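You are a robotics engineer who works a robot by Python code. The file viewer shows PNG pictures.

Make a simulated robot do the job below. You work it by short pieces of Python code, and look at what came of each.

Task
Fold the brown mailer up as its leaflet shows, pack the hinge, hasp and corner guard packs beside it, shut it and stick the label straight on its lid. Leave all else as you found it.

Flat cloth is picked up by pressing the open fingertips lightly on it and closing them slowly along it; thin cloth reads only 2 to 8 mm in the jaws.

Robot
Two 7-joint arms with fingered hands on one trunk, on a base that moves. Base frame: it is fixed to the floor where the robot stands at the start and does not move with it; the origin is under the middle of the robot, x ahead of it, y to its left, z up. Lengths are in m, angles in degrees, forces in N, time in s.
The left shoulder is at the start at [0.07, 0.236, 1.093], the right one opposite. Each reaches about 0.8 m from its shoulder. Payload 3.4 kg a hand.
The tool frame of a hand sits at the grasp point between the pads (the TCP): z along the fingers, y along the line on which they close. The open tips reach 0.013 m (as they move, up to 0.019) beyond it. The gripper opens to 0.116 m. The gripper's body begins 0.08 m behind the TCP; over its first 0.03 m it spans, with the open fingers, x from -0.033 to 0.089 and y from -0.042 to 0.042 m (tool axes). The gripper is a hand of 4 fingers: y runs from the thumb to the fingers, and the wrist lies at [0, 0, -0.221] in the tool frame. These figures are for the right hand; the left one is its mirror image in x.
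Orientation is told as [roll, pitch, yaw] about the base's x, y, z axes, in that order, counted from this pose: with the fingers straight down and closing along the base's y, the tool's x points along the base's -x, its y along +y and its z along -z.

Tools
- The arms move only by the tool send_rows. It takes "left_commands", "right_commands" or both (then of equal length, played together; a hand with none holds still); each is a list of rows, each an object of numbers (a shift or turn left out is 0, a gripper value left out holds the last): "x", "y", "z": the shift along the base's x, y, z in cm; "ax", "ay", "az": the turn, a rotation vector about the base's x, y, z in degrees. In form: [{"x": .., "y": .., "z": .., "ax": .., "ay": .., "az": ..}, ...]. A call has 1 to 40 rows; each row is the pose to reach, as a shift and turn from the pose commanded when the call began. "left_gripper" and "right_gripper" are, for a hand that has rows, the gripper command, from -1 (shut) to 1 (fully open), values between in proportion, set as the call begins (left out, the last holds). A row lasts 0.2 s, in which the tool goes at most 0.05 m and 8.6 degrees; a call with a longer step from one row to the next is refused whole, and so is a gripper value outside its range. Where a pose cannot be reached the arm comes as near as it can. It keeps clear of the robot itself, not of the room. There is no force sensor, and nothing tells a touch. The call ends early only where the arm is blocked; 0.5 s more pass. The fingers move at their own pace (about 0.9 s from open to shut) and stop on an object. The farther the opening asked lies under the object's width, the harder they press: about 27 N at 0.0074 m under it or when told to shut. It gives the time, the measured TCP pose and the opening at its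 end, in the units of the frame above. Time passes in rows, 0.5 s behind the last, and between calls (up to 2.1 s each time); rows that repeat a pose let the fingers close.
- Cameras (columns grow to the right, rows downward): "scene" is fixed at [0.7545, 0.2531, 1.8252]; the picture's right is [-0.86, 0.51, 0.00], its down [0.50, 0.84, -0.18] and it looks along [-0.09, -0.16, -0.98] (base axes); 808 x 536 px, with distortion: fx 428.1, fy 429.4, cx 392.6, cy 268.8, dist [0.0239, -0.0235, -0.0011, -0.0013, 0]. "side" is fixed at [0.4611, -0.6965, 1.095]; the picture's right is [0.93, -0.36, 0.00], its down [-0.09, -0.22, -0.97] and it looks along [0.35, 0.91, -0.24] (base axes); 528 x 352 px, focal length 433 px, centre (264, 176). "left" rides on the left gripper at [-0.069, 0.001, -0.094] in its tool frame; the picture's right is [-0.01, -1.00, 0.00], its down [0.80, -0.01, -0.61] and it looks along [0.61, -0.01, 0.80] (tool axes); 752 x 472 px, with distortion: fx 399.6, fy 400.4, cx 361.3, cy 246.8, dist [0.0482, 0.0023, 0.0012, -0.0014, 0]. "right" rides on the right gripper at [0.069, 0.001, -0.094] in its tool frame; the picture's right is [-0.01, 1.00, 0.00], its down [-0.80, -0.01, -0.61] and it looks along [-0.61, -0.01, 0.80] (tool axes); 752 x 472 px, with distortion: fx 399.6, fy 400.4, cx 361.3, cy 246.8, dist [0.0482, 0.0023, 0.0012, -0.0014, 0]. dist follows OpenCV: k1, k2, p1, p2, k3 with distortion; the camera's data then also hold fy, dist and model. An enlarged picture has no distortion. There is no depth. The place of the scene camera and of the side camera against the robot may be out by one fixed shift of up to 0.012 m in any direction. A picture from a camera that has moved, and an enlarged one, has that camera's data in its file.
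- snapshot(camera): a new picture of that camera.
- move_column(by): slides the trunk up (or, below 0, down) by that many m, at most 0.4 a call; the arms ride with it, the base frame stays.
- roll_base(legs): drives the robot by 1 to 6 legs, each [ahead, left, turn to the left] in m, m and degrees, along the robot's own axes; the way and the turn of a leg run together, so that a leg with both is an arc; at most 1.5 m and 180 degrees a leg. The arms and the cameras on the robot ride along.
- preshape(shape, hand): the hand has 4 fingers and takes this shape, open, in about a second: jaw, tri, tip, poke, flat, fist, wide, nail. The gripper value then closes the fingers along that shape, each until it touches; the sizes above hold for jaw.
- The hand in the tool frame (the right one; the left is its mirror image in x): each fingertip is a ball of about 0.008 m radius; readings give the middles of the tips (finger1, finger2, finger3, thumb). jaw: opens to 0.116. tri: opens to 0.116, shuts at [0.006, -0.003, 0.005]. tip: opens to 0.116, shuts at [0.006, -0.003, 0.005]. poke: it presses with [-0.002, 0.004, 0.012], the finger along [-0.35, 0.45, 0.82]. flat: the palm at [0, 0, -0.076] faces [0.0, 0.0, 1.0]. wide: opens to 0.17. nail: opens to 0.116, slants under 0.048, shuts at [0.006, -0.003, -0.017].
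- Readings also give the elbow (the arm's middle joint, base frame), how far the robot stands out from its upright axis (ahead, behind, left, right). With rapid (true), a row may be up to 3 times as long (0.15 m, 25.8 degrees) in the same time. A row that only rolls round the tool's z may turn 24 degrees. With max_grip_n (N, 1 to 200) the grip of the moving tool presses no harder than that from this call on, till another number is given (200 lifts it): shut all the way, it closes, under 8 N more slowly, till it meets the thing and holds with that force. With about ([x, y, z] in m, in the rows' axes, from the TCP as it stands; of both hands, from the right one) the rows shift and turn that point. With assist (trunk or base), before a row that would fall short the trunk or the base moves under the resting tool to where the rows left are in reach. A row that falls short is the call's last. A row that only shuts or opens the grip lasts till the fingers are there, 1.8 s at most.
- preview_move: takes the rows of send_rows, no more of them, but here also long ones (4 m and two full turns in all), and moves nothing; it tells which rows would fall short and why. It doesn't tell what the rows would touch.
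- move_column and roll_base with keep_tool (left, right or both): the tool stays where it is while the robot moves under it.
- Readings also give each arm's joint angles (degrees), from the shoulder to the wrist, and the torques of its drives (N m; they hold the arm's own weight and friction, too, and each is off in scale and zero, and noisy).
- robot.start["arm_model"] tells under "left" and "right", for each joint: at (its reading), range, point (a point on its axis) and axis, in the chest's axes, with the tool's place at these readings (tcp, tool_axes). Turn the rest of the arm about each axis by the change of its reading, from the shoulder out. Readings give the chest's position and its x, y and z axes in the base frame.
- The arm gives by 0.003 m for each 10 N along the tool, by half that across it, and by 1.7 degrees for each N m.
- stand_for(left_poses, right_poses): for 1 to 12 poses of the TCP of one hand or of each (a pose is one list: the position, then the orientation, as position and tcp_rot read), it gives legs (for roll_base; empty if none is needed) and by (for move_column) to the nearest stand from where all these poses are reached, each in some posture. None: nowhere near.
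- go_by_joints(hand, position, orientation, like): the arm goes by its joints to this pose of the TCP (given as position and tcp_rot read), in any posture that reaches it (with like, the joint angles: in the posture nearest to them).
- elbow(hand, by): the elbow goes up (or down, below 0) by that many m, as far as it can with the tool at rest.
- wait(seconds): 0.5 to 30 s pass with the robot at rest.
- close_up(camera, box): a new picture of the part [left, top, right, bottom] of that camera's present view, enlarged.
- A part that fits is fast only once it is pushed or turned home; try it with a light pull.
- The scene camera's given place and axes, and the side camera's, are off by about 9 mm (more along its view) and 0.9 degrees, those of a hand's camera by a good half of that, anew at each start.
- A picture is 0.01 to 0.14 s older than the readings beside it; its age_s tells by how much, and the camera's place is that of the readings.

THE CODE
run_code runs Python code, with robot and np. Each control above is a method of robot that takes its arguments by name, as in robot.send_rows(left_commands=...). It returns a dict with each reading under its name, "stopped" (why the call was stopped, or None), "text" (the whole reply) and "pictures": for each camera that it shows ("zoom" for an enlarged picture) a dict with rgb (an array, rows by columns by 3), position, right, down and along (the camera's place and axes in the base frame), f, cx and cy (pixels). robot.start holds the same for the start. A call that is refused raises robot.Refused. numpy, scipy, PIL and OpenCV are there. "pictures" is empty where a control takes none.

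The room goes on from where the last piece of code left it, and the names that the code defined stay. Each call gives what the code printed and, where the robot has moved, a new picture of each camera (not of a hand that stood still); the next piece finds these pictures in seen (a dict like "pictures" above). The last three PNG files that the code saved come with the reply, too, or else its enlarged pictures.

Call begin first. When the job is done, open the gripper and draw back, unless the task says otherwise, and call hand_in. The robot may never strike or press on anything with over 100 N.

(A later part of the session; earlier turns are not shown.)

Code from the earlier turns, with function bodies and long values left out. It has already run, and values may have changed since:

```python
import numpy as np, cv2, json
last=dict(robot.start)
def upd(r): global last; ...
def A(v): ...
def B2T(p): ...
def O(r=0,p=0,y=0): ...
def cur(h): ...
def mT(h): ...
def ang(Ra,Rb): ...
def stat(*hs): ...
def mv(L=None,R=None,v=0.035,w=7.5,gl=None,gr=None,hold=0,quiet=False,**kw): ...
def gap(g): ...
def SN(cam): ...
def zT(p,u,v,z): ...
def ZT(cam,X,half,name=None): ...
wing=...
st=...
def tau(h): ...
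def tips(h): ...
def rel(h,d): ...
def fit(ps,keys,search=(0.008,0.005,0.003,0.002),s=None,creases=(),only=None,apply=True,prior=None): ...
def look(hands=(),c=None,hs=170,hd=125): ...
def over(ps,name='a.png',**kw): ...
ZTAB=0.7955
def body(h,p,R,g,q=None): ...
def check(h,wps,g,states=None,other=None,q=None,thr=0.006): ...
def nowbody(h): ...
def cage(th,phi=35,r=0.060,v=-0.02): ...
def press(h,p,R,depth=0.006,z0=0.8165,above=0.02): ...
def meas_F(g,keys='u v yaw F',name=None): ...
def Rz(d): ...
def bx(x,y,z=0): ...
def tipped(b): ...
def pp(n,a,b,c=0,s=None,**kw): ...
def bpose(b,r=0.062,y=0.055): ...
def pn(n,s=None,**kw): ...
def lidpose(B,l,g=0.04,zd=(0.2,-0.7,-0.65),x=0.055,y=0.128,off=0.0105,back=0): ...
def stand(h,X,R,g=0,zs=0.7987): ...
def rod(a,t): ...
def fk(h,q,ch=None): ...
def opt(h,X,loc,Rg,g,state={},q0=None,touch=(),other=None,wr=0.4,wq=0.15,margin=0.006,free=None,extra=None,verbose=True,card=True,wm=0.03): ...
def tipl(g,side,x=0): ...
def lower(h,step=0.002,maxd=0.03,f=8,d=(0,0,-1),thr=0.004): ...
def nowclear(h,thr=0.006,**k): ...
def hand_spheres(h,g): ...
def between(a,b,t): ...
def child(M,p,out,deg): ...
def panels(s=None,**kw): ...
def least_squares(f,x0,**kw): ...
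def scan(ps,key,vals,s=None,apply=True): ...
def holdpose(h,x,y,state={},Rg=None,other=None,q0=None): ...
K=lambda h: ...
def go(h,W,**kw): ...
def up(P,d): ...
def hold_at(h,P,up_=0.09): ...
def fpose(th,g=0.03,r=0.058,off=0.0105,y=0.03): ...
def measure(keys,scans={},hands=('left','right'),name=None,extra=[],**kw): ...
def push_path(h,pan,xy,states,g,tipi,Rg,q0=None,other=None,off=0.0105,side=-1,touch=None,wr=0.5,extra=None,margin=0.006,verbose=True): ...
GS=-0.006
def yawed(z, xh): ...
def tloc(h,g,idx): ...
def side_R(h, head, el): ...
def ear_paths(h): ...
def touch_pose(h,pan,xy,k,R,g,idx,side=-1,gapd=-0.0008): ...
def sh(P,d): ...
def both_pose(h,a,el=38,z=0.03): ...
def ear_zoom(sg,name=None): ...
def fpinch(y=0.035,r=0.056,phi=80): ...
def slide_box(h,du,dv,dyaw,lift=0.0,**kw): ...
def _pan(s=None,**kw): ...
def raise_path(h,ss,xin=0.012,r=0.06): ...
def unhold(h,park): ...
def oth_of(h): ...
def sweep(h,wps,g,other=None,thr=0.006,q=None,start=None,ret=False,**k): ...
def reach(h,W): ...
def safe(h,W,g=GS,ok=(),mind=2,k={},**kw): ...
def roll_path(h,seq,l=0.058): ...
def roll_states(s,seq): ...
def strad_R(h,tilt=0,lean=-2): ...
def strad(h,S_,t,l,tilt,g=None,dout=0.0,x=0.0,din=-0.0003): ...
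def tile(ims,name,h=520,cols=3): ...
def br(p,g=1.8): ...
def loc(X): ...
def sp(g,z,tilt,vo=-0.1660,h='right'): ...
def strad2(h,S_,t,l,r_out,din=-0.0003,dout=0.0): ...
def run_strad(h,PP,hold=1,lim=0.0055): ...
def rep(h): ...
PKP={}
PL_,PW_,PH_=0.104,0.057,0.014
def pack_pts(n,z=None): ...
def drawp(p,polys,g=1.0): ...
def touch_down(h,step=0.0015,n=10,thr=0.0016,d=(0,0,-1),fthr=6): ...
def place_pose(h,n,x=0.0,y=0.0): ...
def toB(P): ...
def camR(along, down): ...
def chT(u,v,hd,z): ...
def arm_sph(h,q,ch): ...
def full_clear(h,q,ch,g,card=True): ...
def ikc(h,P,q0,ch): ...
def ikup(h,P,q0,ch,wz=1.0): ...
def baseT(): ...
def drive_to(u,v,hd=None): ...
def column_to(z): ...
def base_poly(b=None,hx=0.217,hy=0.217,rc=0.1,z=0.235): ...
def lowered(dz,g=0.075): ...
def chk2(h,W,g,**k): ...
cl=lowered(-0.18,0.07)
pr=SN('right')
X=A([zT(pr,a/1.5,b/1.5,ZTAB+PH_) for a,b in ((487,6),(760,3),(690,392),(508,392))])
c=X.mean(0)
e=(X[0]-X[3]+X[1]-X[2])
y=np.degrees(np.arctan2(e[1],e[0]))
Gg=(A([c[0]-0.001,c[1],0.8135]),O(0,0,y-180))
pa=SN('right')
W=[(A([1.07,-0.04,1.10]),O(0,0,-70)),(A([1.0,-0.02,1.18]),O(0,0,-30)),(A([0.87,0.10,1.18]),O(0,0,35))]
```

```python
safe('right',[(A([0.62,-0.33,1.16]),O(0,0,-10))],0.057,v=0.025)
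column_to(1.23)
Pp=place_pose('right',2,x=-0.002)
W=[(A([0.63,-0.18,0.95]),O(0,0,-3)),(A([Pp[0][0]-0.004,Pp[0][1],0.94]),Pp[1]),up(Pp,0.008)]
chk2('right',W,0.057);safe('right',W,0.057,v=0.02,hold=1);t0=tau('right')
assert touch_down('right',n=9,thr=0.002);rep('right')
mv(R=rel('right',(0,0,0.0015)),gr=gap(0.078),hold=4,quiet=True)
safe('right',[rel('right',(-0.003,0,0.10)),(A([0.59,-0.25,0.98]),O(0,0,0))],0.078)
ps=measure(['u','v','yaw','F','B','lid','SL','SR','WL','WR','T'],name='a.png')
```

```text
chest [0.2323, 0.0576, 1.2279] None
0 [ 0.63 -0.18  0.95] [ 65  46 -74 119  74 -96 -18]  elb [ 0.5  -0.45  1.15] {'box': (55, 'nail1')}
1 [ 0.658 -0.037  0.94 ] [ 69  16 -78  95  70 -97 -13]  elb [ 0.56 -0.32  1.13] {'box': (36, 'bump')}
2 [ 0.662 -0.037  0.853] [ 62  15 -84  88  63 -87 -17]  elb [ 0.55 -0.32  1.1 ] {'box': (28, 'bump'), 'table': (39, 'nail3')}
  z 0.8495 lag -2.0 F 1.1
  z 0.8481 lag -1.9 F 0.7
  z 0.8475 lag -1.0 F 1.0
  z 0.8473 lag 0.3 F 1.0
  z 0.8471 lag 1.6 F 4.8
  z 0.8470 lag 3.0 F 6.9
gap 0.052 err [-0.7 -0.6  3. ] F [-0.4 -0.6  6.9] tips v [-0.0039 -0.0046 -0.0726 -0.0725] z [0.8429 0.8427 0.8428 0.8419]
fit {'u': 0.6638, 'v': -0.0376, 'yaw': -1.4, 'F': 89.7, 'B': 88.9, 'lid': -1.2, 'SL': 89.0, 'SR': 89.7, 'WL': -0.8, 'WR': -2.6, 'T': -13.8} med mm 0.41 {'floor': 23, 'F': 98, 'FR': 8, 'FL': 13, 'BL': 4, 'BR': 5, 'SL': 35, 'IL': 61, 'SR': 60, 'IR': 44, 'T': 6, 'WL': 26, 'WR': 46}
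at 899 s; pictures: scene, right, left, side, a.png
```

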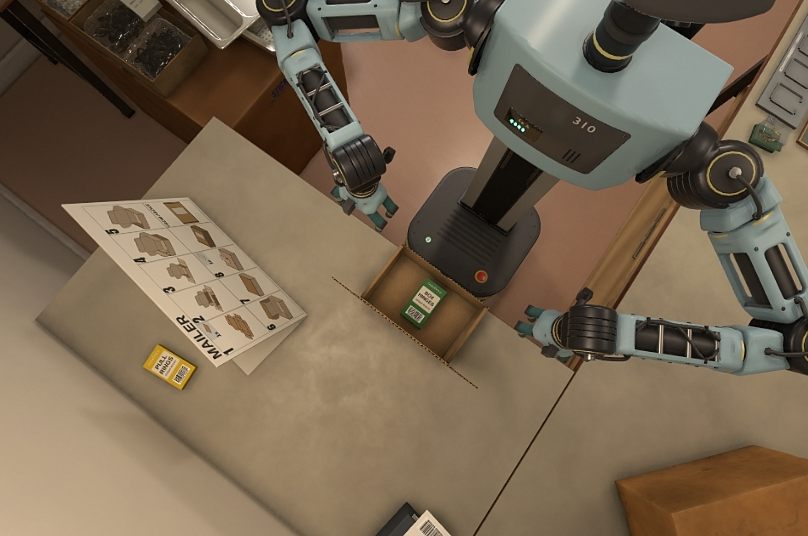

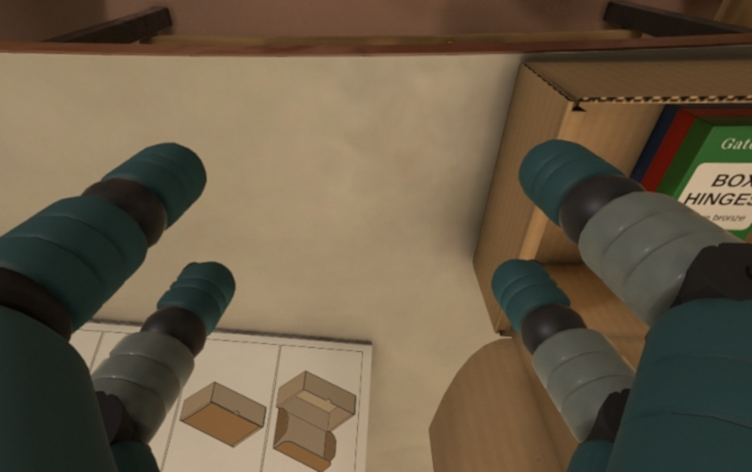

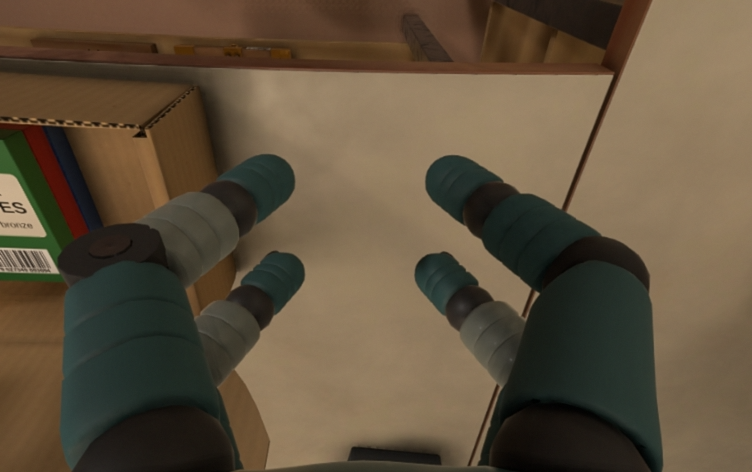

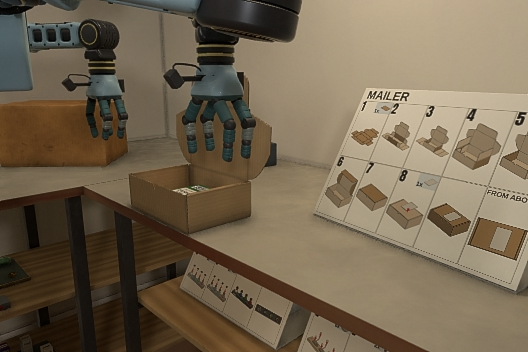

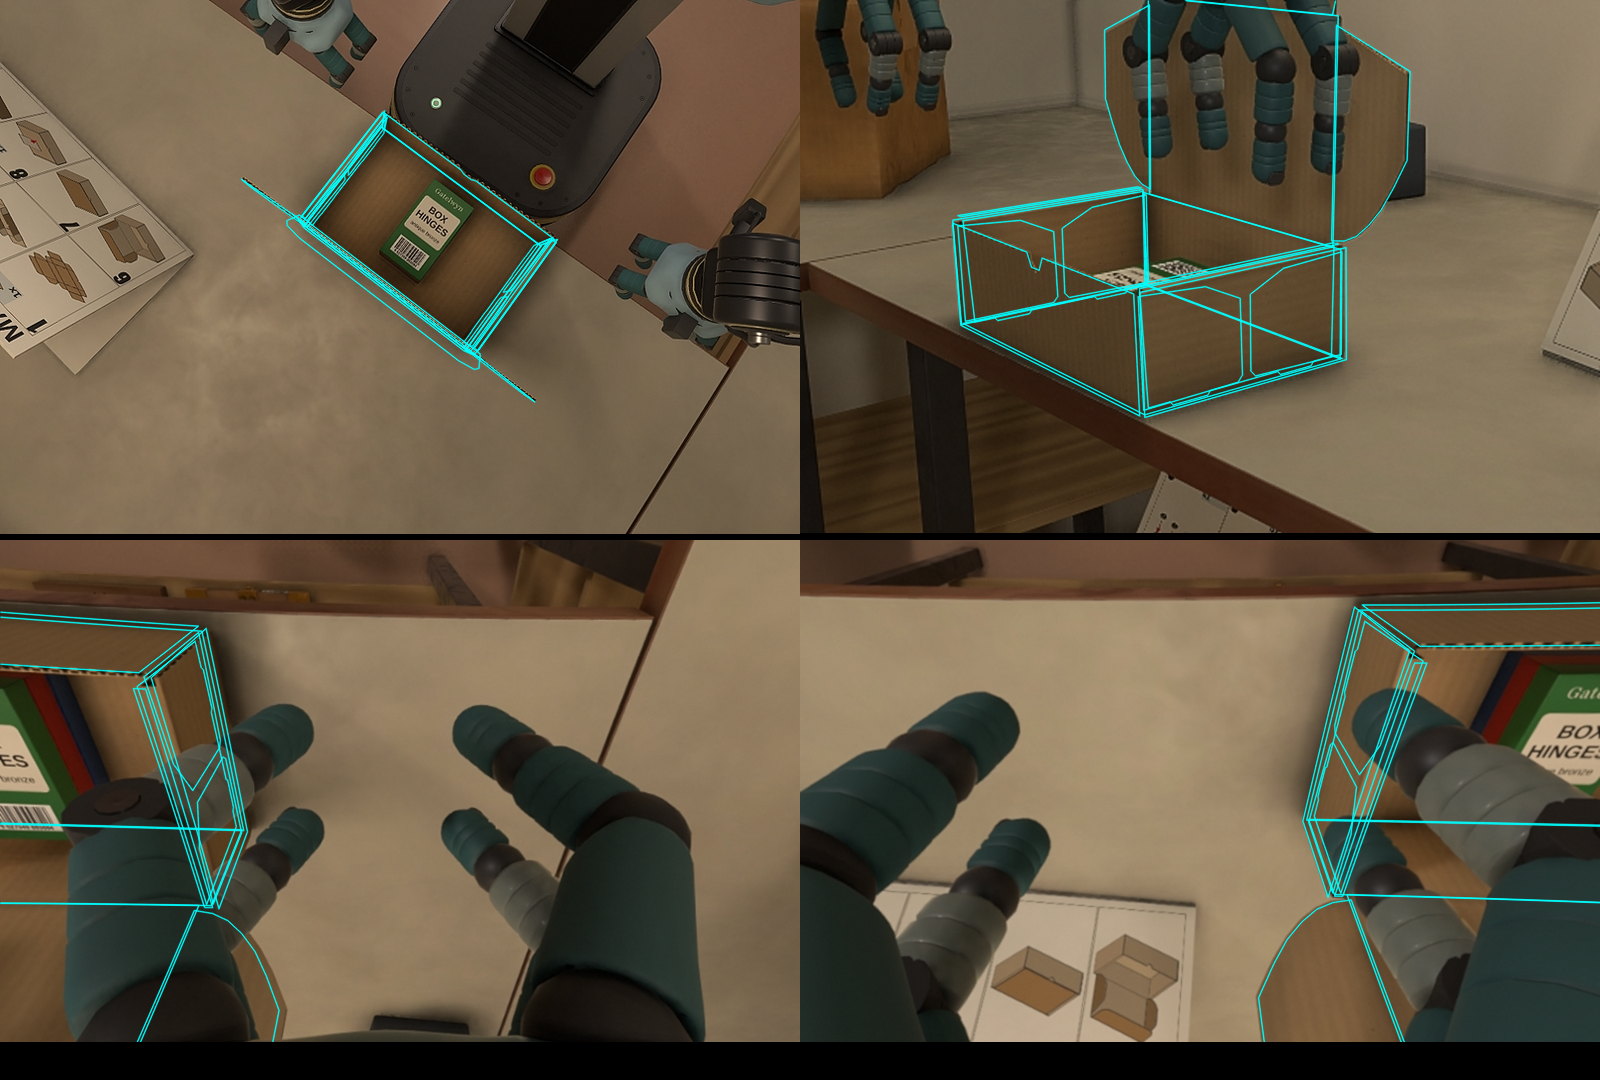

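```python
st.update(T=0,WL=0,WR=0,B=87.5,lid=0.0,SL=90,SR=90,yaw=-1.2)
ps=look(('left','right'),hs=200)+[ZT('side',pp('lid',0.12,0),90)]
fit(ps,['u','v','yaw','B','lid'],search=(0.004,0.003,0.002))
print(wing)
def wpinch(h,W,lead,a=0.084,b=0.050,**k):
    n='WL' if h=='left' else 'WR';sg=1 if h=='left' else -1
    M=panels(**{n:W},**k)[n][0];Lm=panels(**k)['lid'][0];ax=Lm[:3,0]
    X=(M@A([b,-sg*a,0,1]))[:3]
    M2=panels(**{n:W+lead},**k)[n][0];z=-M2[:3,0];x=ax*(-sg);R=np.stack([x,np.cross(z,x),z],1)
    return (X-R@A([0,0,0.005]),R)
WS=[(0,18),(10,20),(25,20),(40,18),(55,14),(70,8),(85,0),(96,-8),(106,-16)]
WP={h:[wpinch(h,*w) for w in WS] for h in ('left','right')}
for h in WP:
    P0=WP[h][0];sg=1 if h=='left' else -1
    pre=(P0[0]-P0[1][:,2]*0.05,P0[1])
    mid=(A([0.66,st['v']+sg*0.22,0.99]),between((pre[0],cur(h)[1]),pre,0.5)[1])
    WP[h+'pre'] if False else None
    globals()['pre_'+h]=[mid,pre]
    q=check(h,[mid,pre,P0],0.03);sweep(h,[mid,pre,P0],0.03)
    check(h,WP[h],GS,[{'WL':w[0],'WR':w[0]} for w in WS],q=q)
    print(reach(h,[mid,pre]+WP[h]))
```

```text
fit {'u': 0.6638, 'v': -0.0373, 'yaw': -1.2, 'B': 88.1, 'lid': -0.8} med mm 0.46 {'floor': 23, 'F': 95, 'FR': 11, 'FL': 10, 'BL': 6, 'BR': 12, 'SL': 55, 'IL': 61, 'SR': 67, 'IR': 45, 'WL': 52, 'WR': 57, 'T': 11}
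[(0, 0.004), (0.011, 0.006), (0.022, 0.011), (0.033, 0.02), (0.044, 0.032), (0.054, 0.047), (0.065, 0.066), (0.065, 0.12), (0, 0.143)]
0 [0.66  0.183 0.99 ] d 0.439 [ 61  68 -70  93 129 -79 -29]  []
1 [0.734 0.172 0.957] d 0.493 [ 27  56 -48  75 164 -64 -22]  ['wrist-carton:12']
2 [0.749 0.124 0.956] d 0.489 [ 29  51 -50  77 161 -58 -20]  []
sweep left [(-9.0, 'wrist-carton wp1')]
0 [0.749 0.124 0.956] d 0.489 [ 29  51 -50  77 161 -58 -20]  ['tip3-WL:-5']
1 [0.739 0.123 0.957] d 0.442 [ 14  55 -40  92 164 -40 -24]  ['tip2-WL:-5']
2 [0.725 0.119 0.957] d 0.388 [ -6  52 -25 108 164 -20 -31]  ['tip2-WL:-5']
3 [0.713 0.111 0.958] d 0.35 [-18  41 -17 117 161  -5 -40]  ['tip3-WL:-5']
4 [0.704 0.101 0.958] d 0.329 [-25  25 -15 123 154   4 -47]  ['tip3-WL:-5']
5 [0.697 0.089 0.959] d 0.323 [-30   9 -15 124 144   7 -54]  ['tip3-WL:-5']
6 [0.694 0.076 0.959] d 0.328 [-34  -8 -16 123 135   4 -60]  ['tip3-WL:-5']
7 [0.693 0.066 0.959] d 0.334 [-36 -17 -16 121 130   1 -63]  ['tip3-WL:-5']
8 [0.695 0.057 0.959] d 0.341 [-37 -23 -16 120 159  -1 -97]  ['tip1-WL:-5']
True
0 [ 0.66  -0.257  0.99 ] d 0.433 [ 52  68 -60  95 126 -79 -27]  []
1 [ 0.725 -0.249  0.957] d 0.477 [ 19  58 -42  81 164 -60 -22]  []
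2 [ 0.742 -0.202  0.956] d 0.474 [ 23  53 -45  82 160 -54 -20]  []
0 [ 0.742 -0.202  0.956] d 0.474 [ 23  53 -45  82 160 -54 -20]  ['tip3-WR:-5']
1 [ 0.732 -0.201  0.957] d 0.428 [  8  56 -35  96 164 -36 -25]  ['tip2-WR:-5']
2 [ 0.719 -0.196  0.957] d 0.375 [-11  50 -20 111 164 -17 -33]  ['tip2-WR:-5']
3 [ 0.707 -0.188  0.958] d 0.34 [-22  37 -15 120 160  -3 -42]  ['tip3-WR:-5']
4 [ 0.698 -0.177  0.958] d 0.322 [-28  21 -14 124 152   5 -50]  ['tip2-WR:-5']
5 [ 0.692 -0.165  0.959] d 0.319 [-33   3 -15 125 142   6 -56]  ['tip3-WR:-5']
6 [ 0.689 -0.152  0.959] d 0.327 [-37 -14 -15 123 132   1 -63]  ['tip3-WR:-5']
7 [ 0.689 -0.142  0.959] d 0.334 [-39 -23 -15 121 145  -2 -82]  ['tip3-WR:-5']
8 [ 0.69  -0.133  0.959] d 0.342 [ -39  -23  -16  120  164   -3 -102] IKERR 0.010 ['tip2-WR:-5']
right hand would fall short: row 11 (row 11: joint 3, 5 at its end (1 is at the shoulder); short by 0.006 m and 260.0 degrees; another posture of the arm reaches the last pose; with assist the robot looks for a place from which the rows are in reach)
right fingertips at the last pose, as now bent (base frame): [[0.71, 0.105, 0.975], [0.709, 0.104, 0.937], [0.673, 0.191, 0.938], [0.675, 0.192, 0.976]]
False
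at 899 s; pictures: scene, side, 1119_zoom.png, 1121_zoom.png, 1125_zoom.png
```

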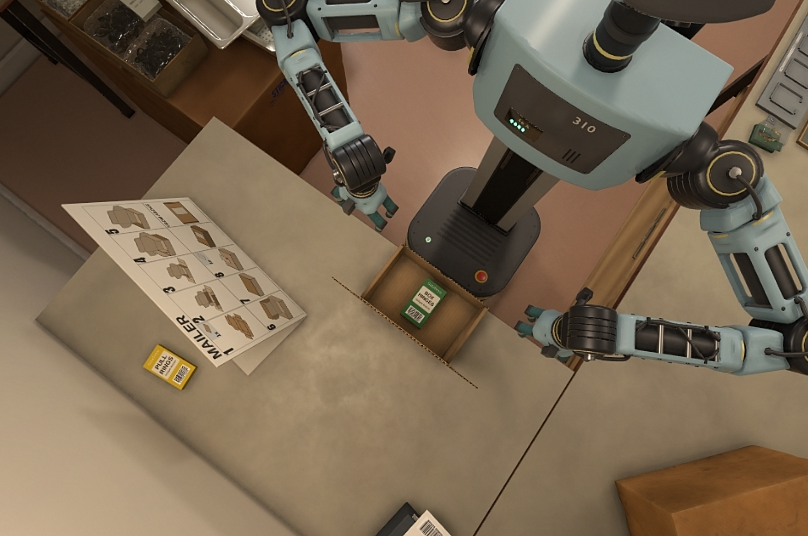

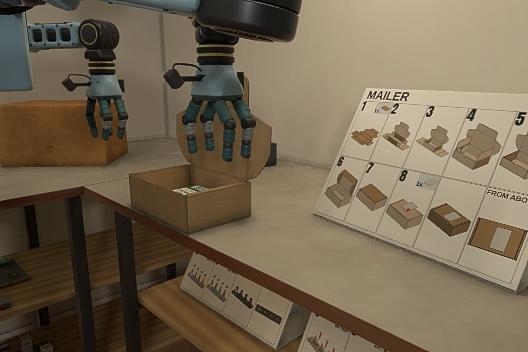

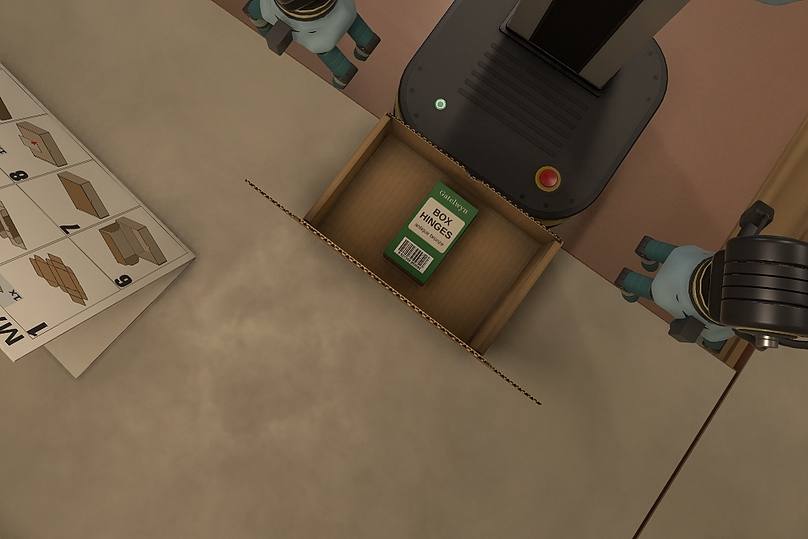

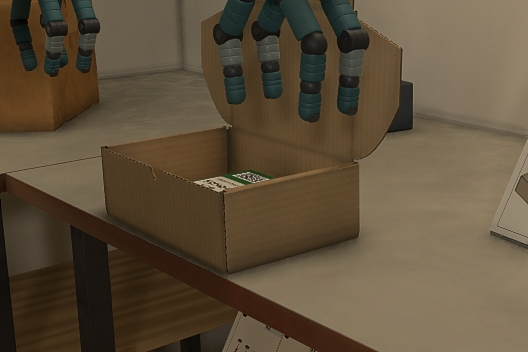

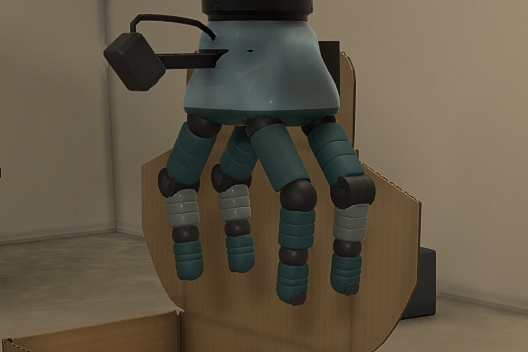

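```python
def wpinch(h,W,pit=45,a=0.097,b=0.039,lead=0,**k):
    n='WL' if h=='left' else 'WR';sg=1 if h=='left' else -1
    M=panels(**{n:W},**k)[n][0];ax=panels(**k)['lid'][0][:3,0]
    X=(M@A([b,-sg*a,0,1]))[:3];bb=panels(**{n:W+lead},**k)[n][0][:3,0];c_,s_=np.cos(np.radians(pit)),np.sin(np.radians(pit))
    z=-c_*bb-s_*ax;x=(-s_*bb+c_*ax)*(-sg);R=np.stack([x,np.cross(z,x),z],1)
    return (X-R@A([0,0,0.005]),R)
WS=[0,15,30,45,60,72,84,95,106]
for flip in (0,1):
  for h in ('left','right'):
    sg=1 if h=='left' else -1
    F_=Rz(180) if flip else np.eye(3)
    WPh=[(P[0],P[1]@F_) for P in [wpinch(h,w) for w in WS]];P0=WPh[0]
    pre=(P0[0]-P0[1][:,2]*0.07,P0[1]);mid=(A([0.67,st['v']+sg*0.23,1.0]),between((pre[0],cur(h)[1]),pre,0.5)[1])
    print(h,flip);q=check(h,[mid,pre,P0],0.03)
    check(h,WPh[::2],GS,[{'WL':w,'WR':w} for w in WS[::2]],q=q)
```

```text
left 0
0 [0.67  0.193 1.   ] d 0.418 [ 70  62 -71  99 106 -90 -11]  []
1 [0.754 0.161 1.022] d 0.481 [ 68  54 -68  79 120 -79  18]  []
2 [0.751 0.111 0.973] d 0.476 [ 64  50 -70  81 117 -70  20]  []
0 [0.751 0.111 0.973] d 0.476 [ 64  50 -70  81 117 -70  20]  ['tip0-WL:-5']
1 [0.729 0.107 0.974] d 0.375 [ 63  65 -76 111  95 -43  65]  ['tip0-WL:-5']
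2 [0.713 0.092 0.975] d 0.301 [ 60  64 -77 129  44 -52 133]  ['tip0-WL:-5']
3 [0.707 0.075 0.975] d 0.292 [ 58  49 -78 131  26 -80 164]  ['tip2-WL:-5']
4 [0.708 0.059 0.975] d 0.33 [  47   29  -68  122   12 -107  172]  ['tip1-WL:-5']
right 0
0 [ 0.67  -0.267  1.   ] d 0.413 [ 63  62 -61 101 102 -92  -9]  []
1 [ 0.745 -0.239  1.022] d 0.464 [ 60  57 -57  85 116 -79  23]  []
2 [ 0.744 -0.19   0.973] d 0.461 [ 57  52 -61  86 111 -71  25]  []
0 [ 0.744 -0.19   0.973] d 0.461 [ 57  52 -61  86 111 -71  25]  ['tip3-WR:-5']
1 [ 0.723 -0.184  0.974] d 0.361 [ 52  67 -65 115  88 -45  71]  ['tip0-WR:-5']
2 [ 0.707 -0.168  0.975] d 0.291 [ 49  63 -66 132  41 -57 134]  ['tip1-WR:-5']
3 [ 0.702 -0.152  0.975] d 0.288 [ 48  47 -68 132  22 -86 161]  ['tip1-WR:-5']
4 [ 0.703 -0.135  0.975] d 0.33 [  44   27  -66  122    9 -110  172]  ['tip3-WR:-5']
left 1
0 [0.67  0.193 1.   ] d 0.348 [ 68  76 -71 118  97 -69 -94]  []
1 [0.754 0.161 1.022] d 0.481 [  67   54  -66   79  119  -79 -161]  []
2 [0.751 0.111 0.973] d 0.476 [  63   49  -68   81  116  -71 -160]  []
0 [0.751 0.111 0.973] d 0.476 [  63   49  -68   81  116  -71 -160]  ['tip3-WL:-5']
1 [0.729 0.107 0.974] d 0.375 [  61   65  -74  111   94  -44 -115]  ['tip3-WL:-5']
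2 [0.713 0.092 0.975] d 0.301 [ 58  64 -75 129  44 -52 -48]  ['tip2-WL:-5']
3 [0.707 0.075 0.975] d 0.292 [ 56  49 -76 131  25 -81 -18]  ['tip1-WL:-5']
4 [0.708 0.059 0.975] d 0.33 [  56   31  -77  122   19 -105   -1]  ['tip3-WL:-5']
right 1
0 [ 0.67  -0.267  1.   ] d 0.343 [ 59  76 -62 119  94 -71 -92]  []
1 [ 0.745 -0.239  1.022] d 0.464 [  60   57  -57   85  115  -79 -157]  []
2 [ 0.744 -0.19   0.973] d 0.461 [  56   51  -60   86  111  -71 -155]  []
0 [ 0.744 -0.19   0.973] d 0.461 [  56   51  -60   86  111  -71 -155]  ['tip1-WR:-5']
1 [ 0.723 -0.184  0.974] d 0.361 [  52   67  -64  115   88  -46 -109]  ['tip2-WR:-5']
2 [ 0.707 -0.168  0.975] d 0.291 [ 48  63 -65 132  41 -57 -46]  ['tip3-WR:-5']
3 [ 0.702 -0.152  0.975] d 0.288 [ 47  46 -68 132  21 -86 -20]  ['tip3-WR:-5']
4 [ 0.703 -0.135  0.975] d 0.33 [  48   28  -70  122   13 -109   -4]  ['tip1-WR:-5']
at 899 s; pictures: none, as the robot has not moved
```

```python
column_to(1.29)
_wp=wpinch
def wpinch(h,W,**k):
    P=_wp(h,W,**k);return (P[0],P[1]@Rz(180))
PRE={}
for h in ('left','right'):
    sg=1 if h=='left' else -1;WPh=[wpinch(h,w) for w in WS];P0=WPh[0]
    pre=(P0[0]-P0[1][:,2]*0.06,P0[1]);mid=(A([0.67,st['v']+sg*0.24,1.03]),between((pre[0],cur(h)[1]),pre,0.5)[1]);PRE[h]=[mid,pre]
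    q=check(h,[mid,pre,P0],0.03);sweep(h,[mid,pre,P0],0.04)
    check(h,WPh[2::2],GS,[{'WL':w,'WR':w} for w in WS[2::2]],q=q);print(reach(h,[mid,pre]+WPh))
```

```text
chest [0.2313, 0.0587, 1.2903] None
0 [0.67  0.203 1.03 ] d 0.354 [ 64  76 -73 116  95 -65 -97]  []
1 [0.754 0.154 1.015] d 0.49 [  61   51  -68   76  118  -74 -167]  []
2 [0.751 0.111 0.973] d 0.492 [  58   46  -70   75  115  -67 -167]  []
0 [0.729 0.107 0.974] d 0.395 [  55   62  -77  106   92  -38 -120]  ['tip3-WL:-5']
1 [0.713 0.092 0.975] d 0.325 [ 47  61 -75 124  34 -47 -47]  ['tip2-WL:-5']
2 [0.707 0.075 0.975] d 0.316 [ 43  47 -73 126  14 -75 -20]  ['tip1-WL:-5']
3 [0.708 0.059 0.975] d 0.352 [ 42  29 -73 117   6 -99  -5]  ['tip3-WL:-5']
True
0 [ 0.67  -0.277  1.03 ] d 0.349 [ 57  77 -65 118  93 -66 -95]  []
1 [ 0.745 -0.232  1.015] d 0.475 [  55   54  -61   82  114  -73 -163]  []
2 [ 0.744 -0.19   0.973] d 0.478 [  52   49  -64   81  111  -66 -162]  []
0 [ 0.723 -0.184  0.974] d 0.382 [  48   64  -69  109   86  -38 -114]  ['tip2-WR:-5']
1 [ 0.707 -0.168  0.975] d 0.315 [ 39  60 -66 126  31 -51 -46]  ['tip3-WR:-5']
2 [ 0.702 -0.152  0.975] d 0.312 [ 35  45 -67 127  11 -80 -21]  ['tip3-WR:-5']
3 [ 0.703 -0.135  0.975] d 0.351 [  36   27  -68  117    1 -102   -8]  ['tip1-WR:-5']
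True
at 900 s; pictures: scene, right, left, side
```

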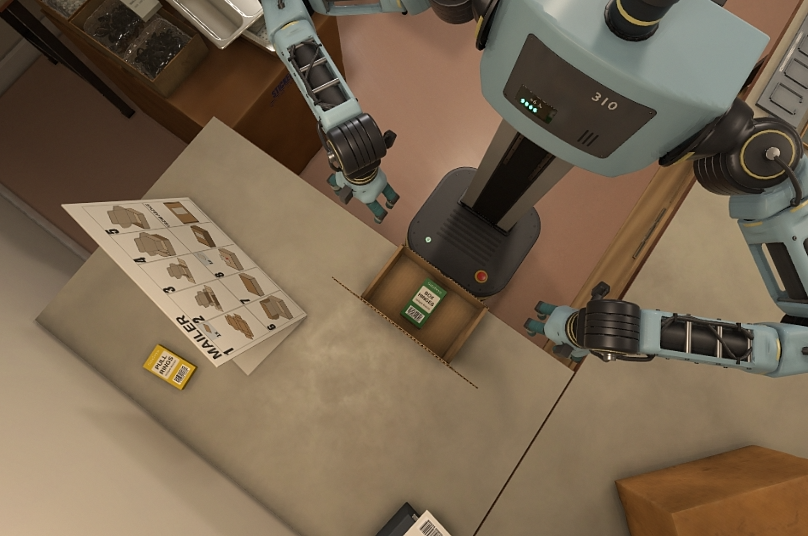

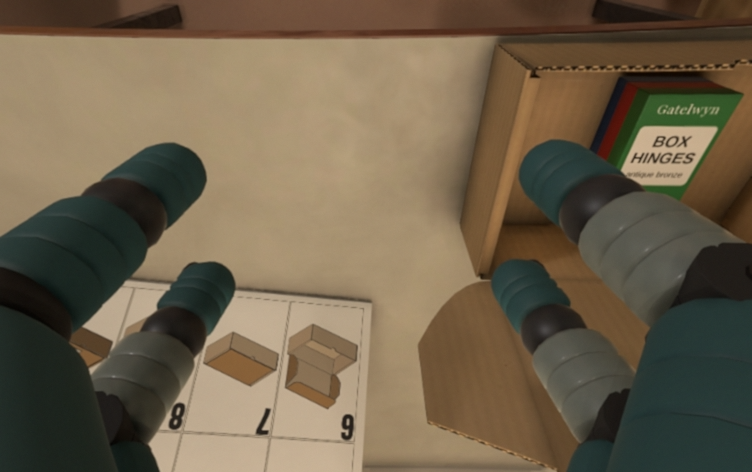

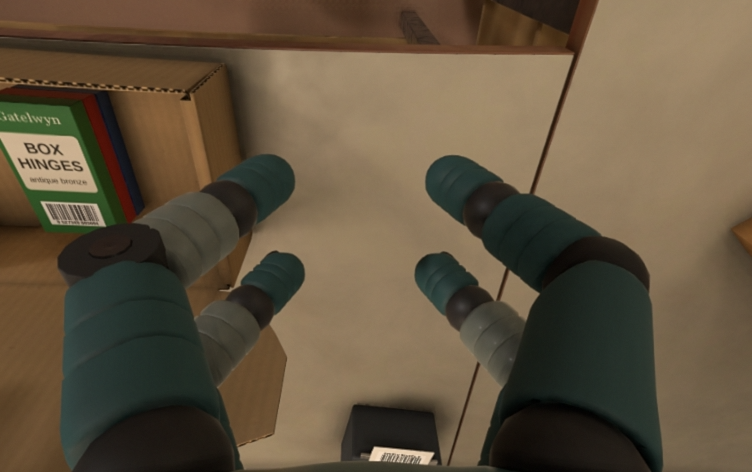

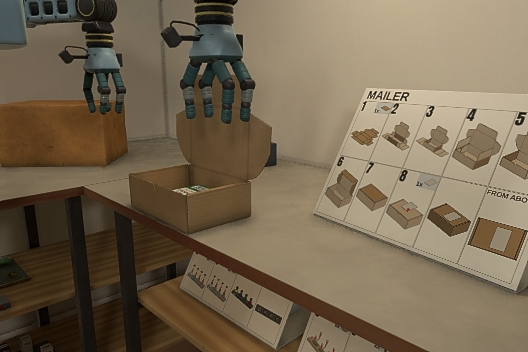

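```python
mv(L=PRE['left'],R=PRE['right'],gl=gap(0.035),gr=gap(0.035),v=0.025,hold=1)
pl,pr=SN('left'),SN('right')
ps=look(hs=200)+[pl,pr]
fit(ps,['u','v','yaw','B','lid'],search=(0.004,0.003,0.002));over(ps,'a.png')
```

```text
left p [0.7541 0.1535 1.0152] rpy [ 3.6 44.7 91.2] err mm [ 0.4 -0.2 -0. ] deg 0.3 gap 0.0336 q [60.1, 51.9, -66.0, 77.7, 116.7, -74.1, -166.1]
right p [ 0.7446 -0.2321  1.0161] rpy [  4.  -45.1  85.8] err mm [-0.7 -0.   0.9] deg 0.3 gap 0.0341 q [55.2, 55.7, -61.2, 83.0, 115.3, -72.3, -162.8]
fit {'u': 0.6641, 'v': -0.0368, 'yaw': -1.1, 'B': 88.2, 'lid': -1.5} med mm 0.39 {'floor': 26, 'F': 121, 'FR': 14, 'FL': 9, 'BL': 10, 'BR': 24, 'SL': 66, 'IL': 98, 'SR': 51, 'IR': 61, 'WL': 32, 'WR': 34, 'T': 1}
at 904 s; pictures: scene, right, left, side, a.png
```

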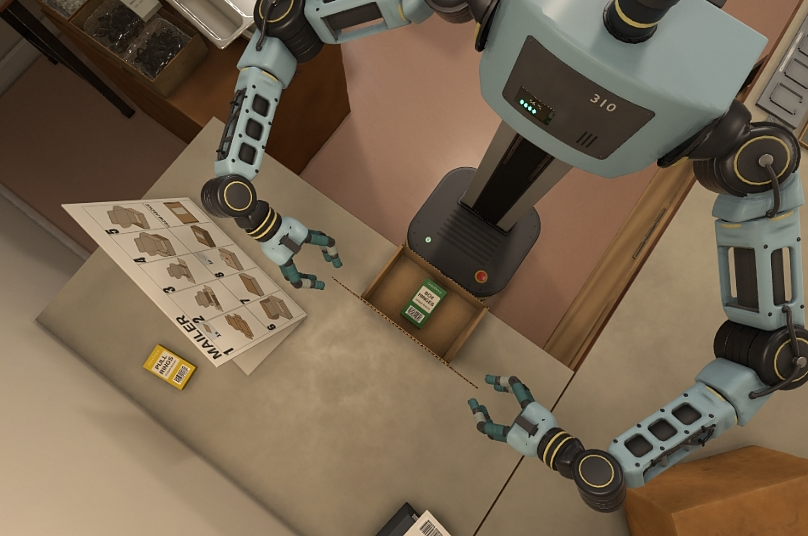

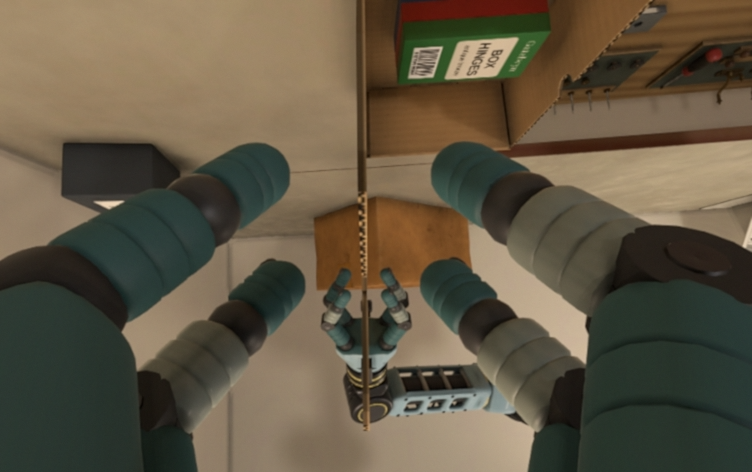

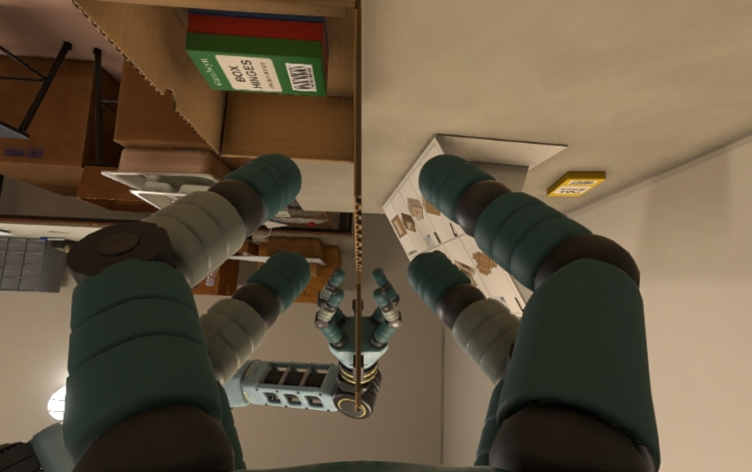

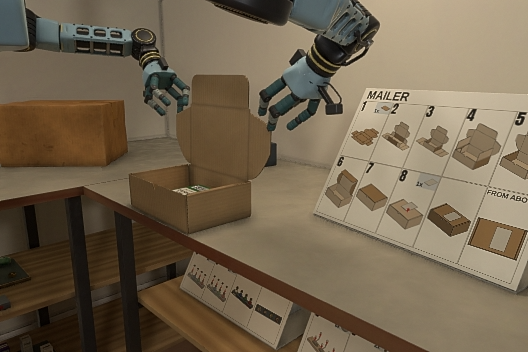

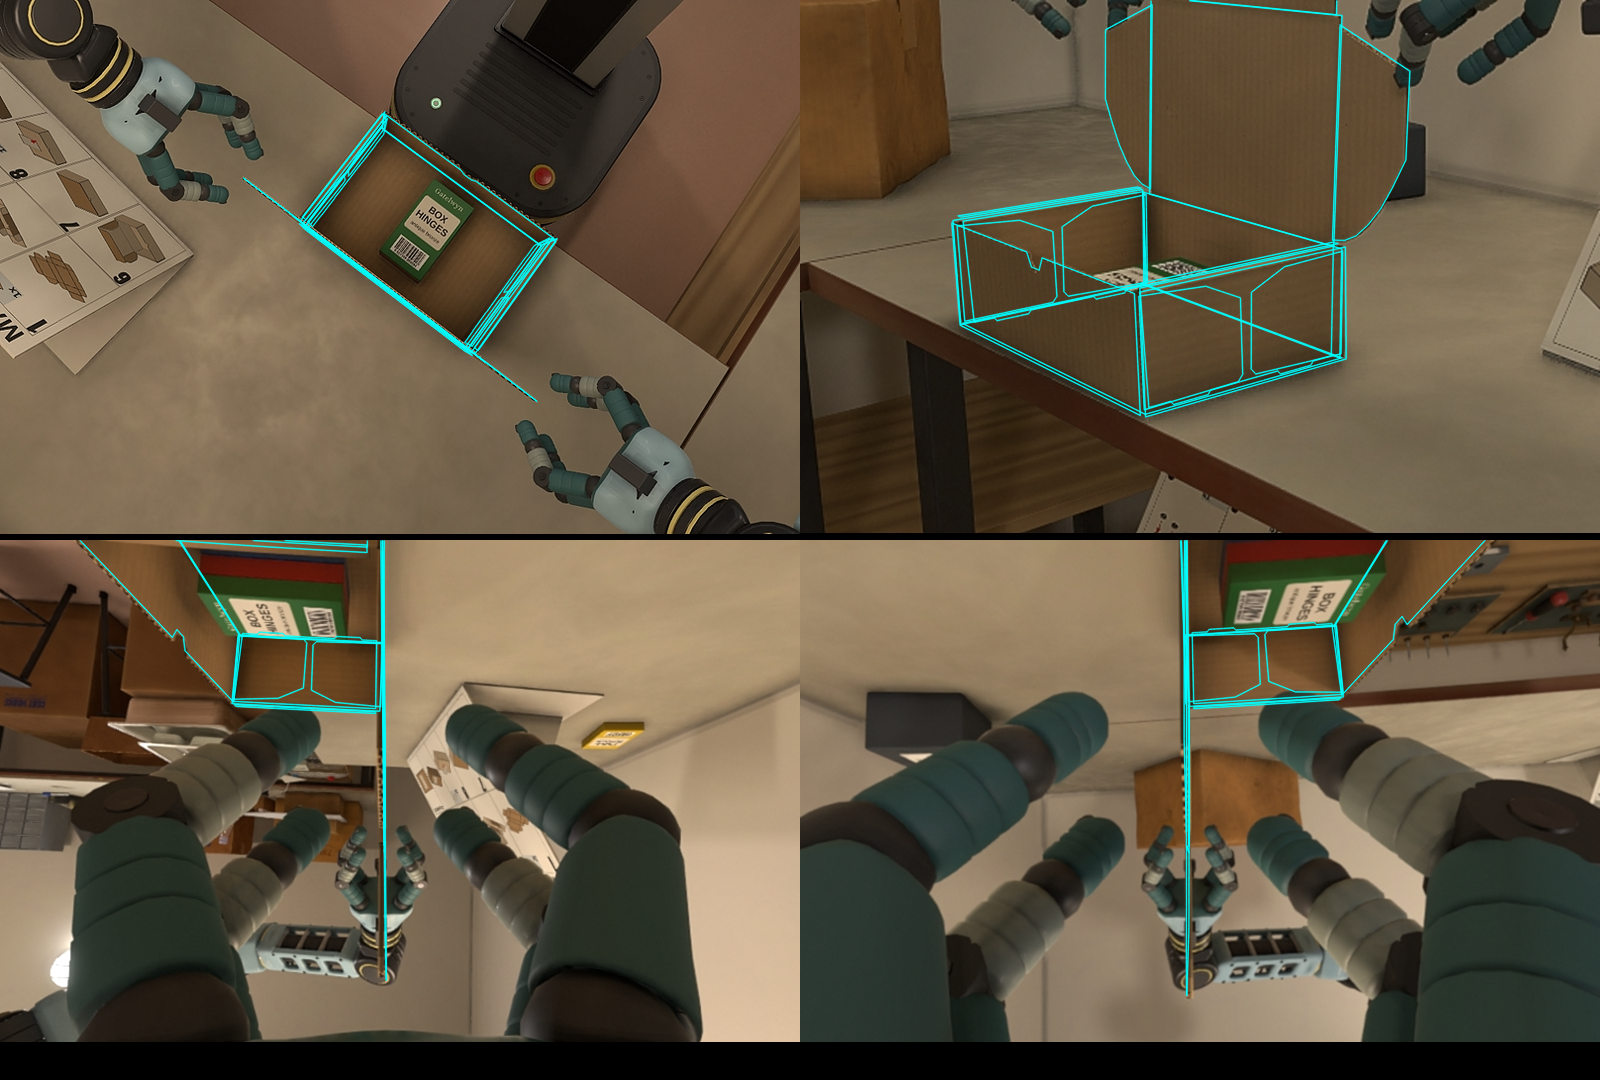

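```python
st['lid']=-1.0
mv(L=[wpinch('left',0)],R=[wpinch('right',0)],v=0.012,hold=1,quiet=True)
T0={h:tau(h) for h in ('left','right')}
def rep2():
    for h in ('left','right'): print(h[0],'gap',last[h+'_finger_gap'],'err',((mT(h)[0]-cur(h)[0])*1000).round(1),'deg %.1f'%ang(mT(h)[1],cur(h)[1]),'tips y',[round(t[1],4) for t in last[h+'_fingertips']])
mv(gl=-1,gr=-1,hold=5,max_grip_n=15,quiet=True);rep2()
def wings(a0,a1,b0=None,b1=None,w=3,**kw):
    b0=a0 if b0 is None else b0;b1=a1 if b1 is None else b1
    n=max(1,int(np.ceil(max(abs(a1-a0),abs(b1-b0))/6)))
    mv(L=[wpinch('left',a) for a in np.linspace(a0,a1,n+1)[1:]],R=[wpinch('right',a) for a in np.linspace(b0,b1,n+1)[1:]],v=0.01,w=w,hold=1,quiet=True,**kw)
    st['WL']=a1;st['WR']=b1;rep2()
wings(0,45)
ps=look(('left','right'),hs=170);over(ps,'a.png')
```

```text
l gap 0.0 err [ 0.3 -0.2  0.1] deg 0.4 tips y [0.0094, 0.0068, -0.0063, -0.0044]
r gap 0.0 err [ 1.   2.4 -0. ] deg 0.2 tips y [0.0082, 0.0079, -0.0052, -0.0033]
l gap 0.0 err [-0.8  0.2  1.3] deg 0.4 tips y [0.0087, 0.0078, -0.0063, -0.0049]
r gap 0.0 err [-0.1 -0.3  1.3] deg 0.2 tips y [0.0078, 0.0079, -0.0052, -0.0054]
at 912 s; pictures: scene, right, left, side, a.png
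```

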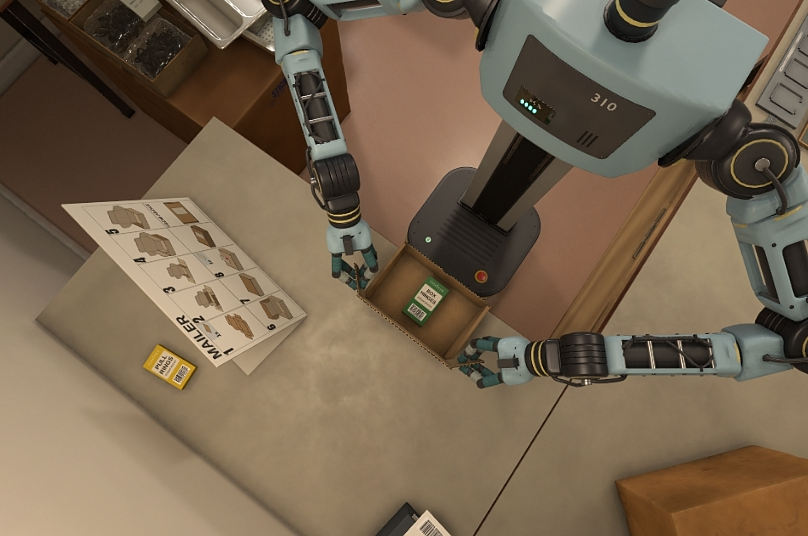

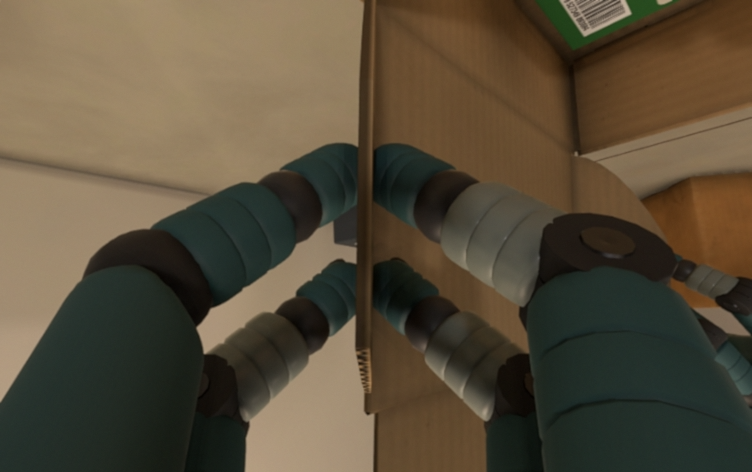

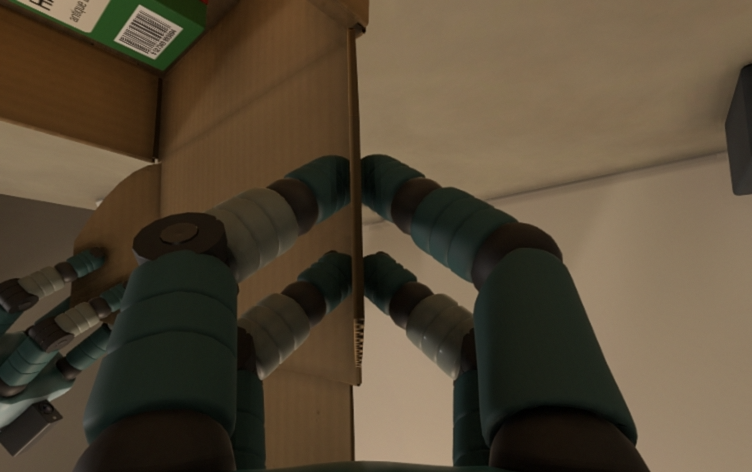

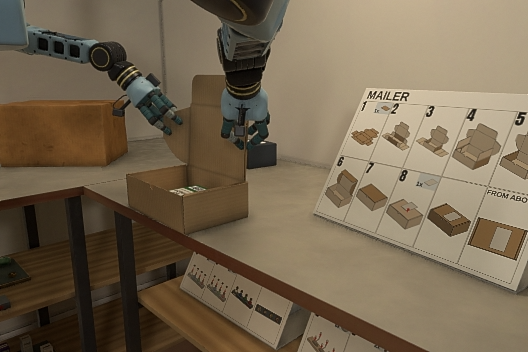

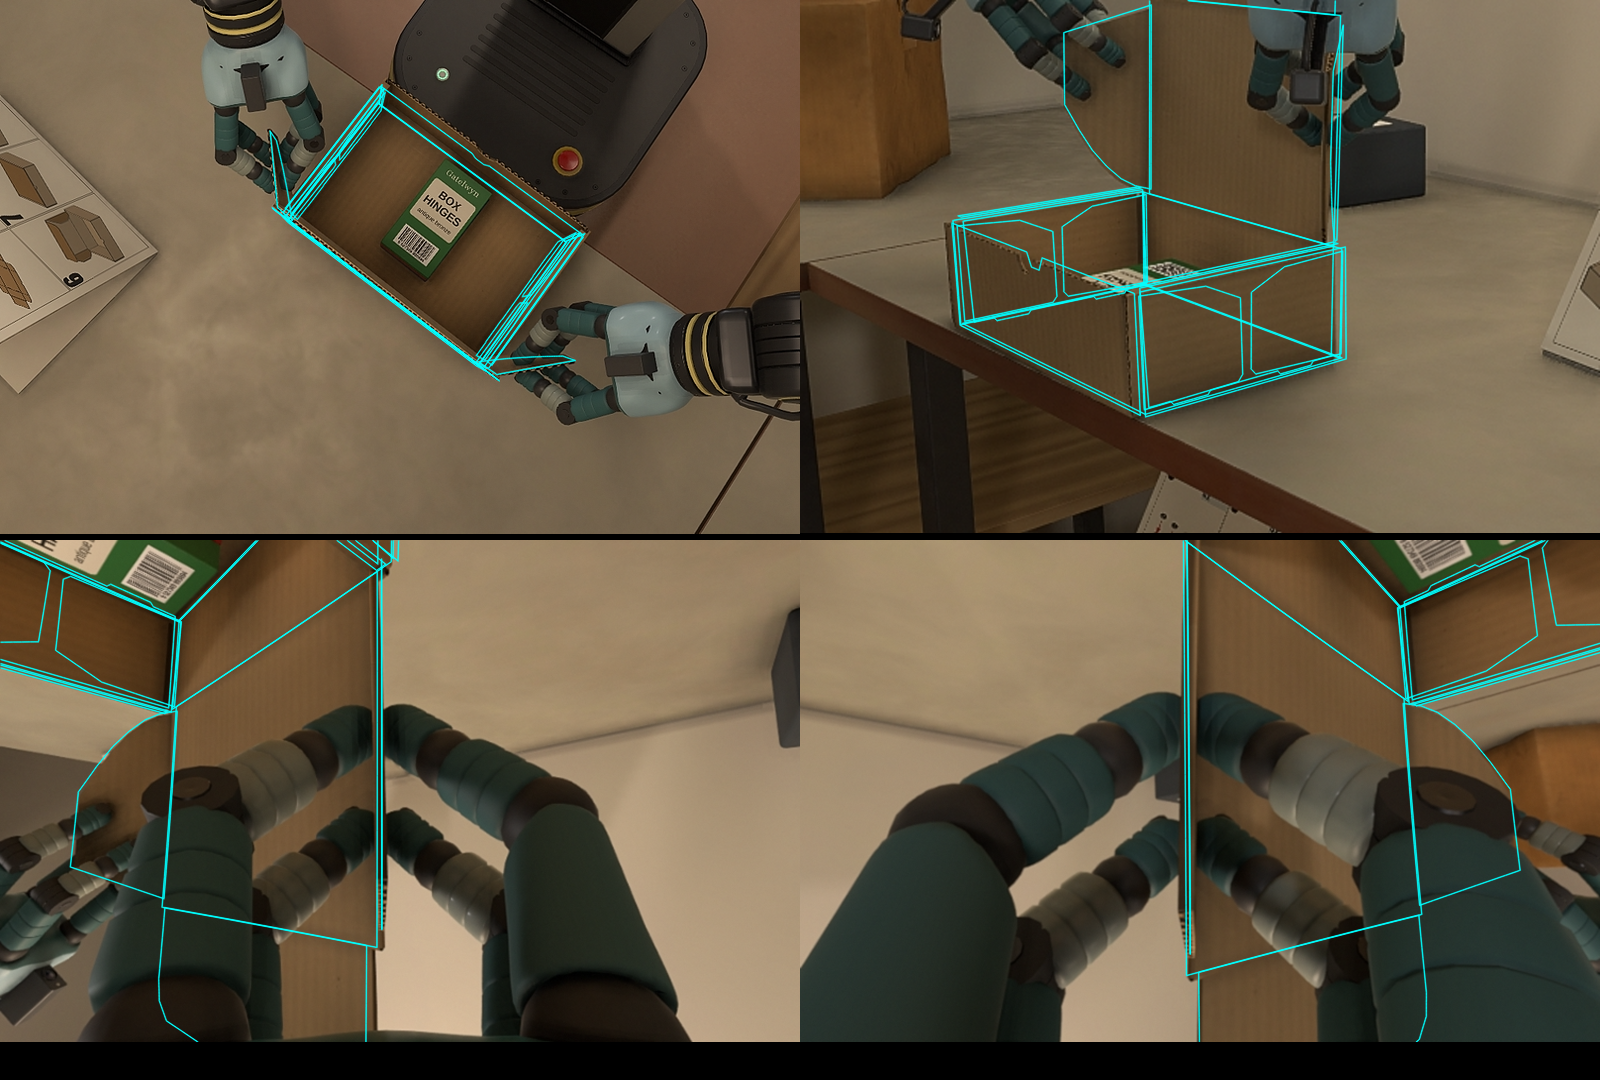

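```python
stW=dict(st)
def withst(s,f,*a,**k):
    old=dict(st);st.update(s)
    try: return f(*a,**k)
    finally: st.clear();st.update(old)
def meas_only(keys,name='a.png',pre={},hands=('left','right')):
    old=dict(st);st.update(pre);ps=look(hands,hs=190)+[ZT('side',pp('lid',0.12,0),90)]
    fit(ps,keys,search=(0.008,0.005,0.003,0.002));over(ps[:4],name);new=dict(st);st.clear();st.update(old);return new
m=meas_only(['u','v','yaw','B','lid','WL','WR'],pre={'u':st['u']-0.005,'lid':-3})
wings(45,84)
m=meas_only(['u','v','yaw','B','lid','WL','WR'],pre={k:m[k] for k in ('u','v','yaw','B','lid')})
```

```text
fit {'u': 0.6574, 'v': -0.0357, 'yaw': -1.6, 'B': 87.2, 'lid': -2.0, 'WL': 45.2, 'WR': 44.2} med mm 0.34 {'floor': 24, 'F': 71, 'FR': 11, 'FL': 2, 'BL': 16, 'BR': 12, 'SL': 45, 'IL': 68, 'SR': 43, 'IR': 64, 'WL': 62, 'WR': 44, 'T': 26}
l gap 0.0 err [0.5 1.3 0.3] deg 0.1 tips y [0.0087, 0.0072, -0.0063, -0.0049]
r gap 0.0 err [-0.5  0.2  0.7] deg 0.4 tips y [0.0078, 0.0079, -0.0052, -0.0054]
fit {'u': 0.6591, 'v': -0.0337, 'yaw': -2.0, 'B': 86.8, 'lid': -0.0, 'WL': 86.5, 'WR': 83.3} med mm 0.35 {'floor': 6, 'F': 67, 'BL': 4, 'SL': 35, 'IL': 31, 'SR': 32, 'IR': 9, 'WL': 67, 'WR': 67, 'FR': 5, 'BR': 4, 'T': 16}
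at 915 s; pictures: scene, right, left, side, a.png
```

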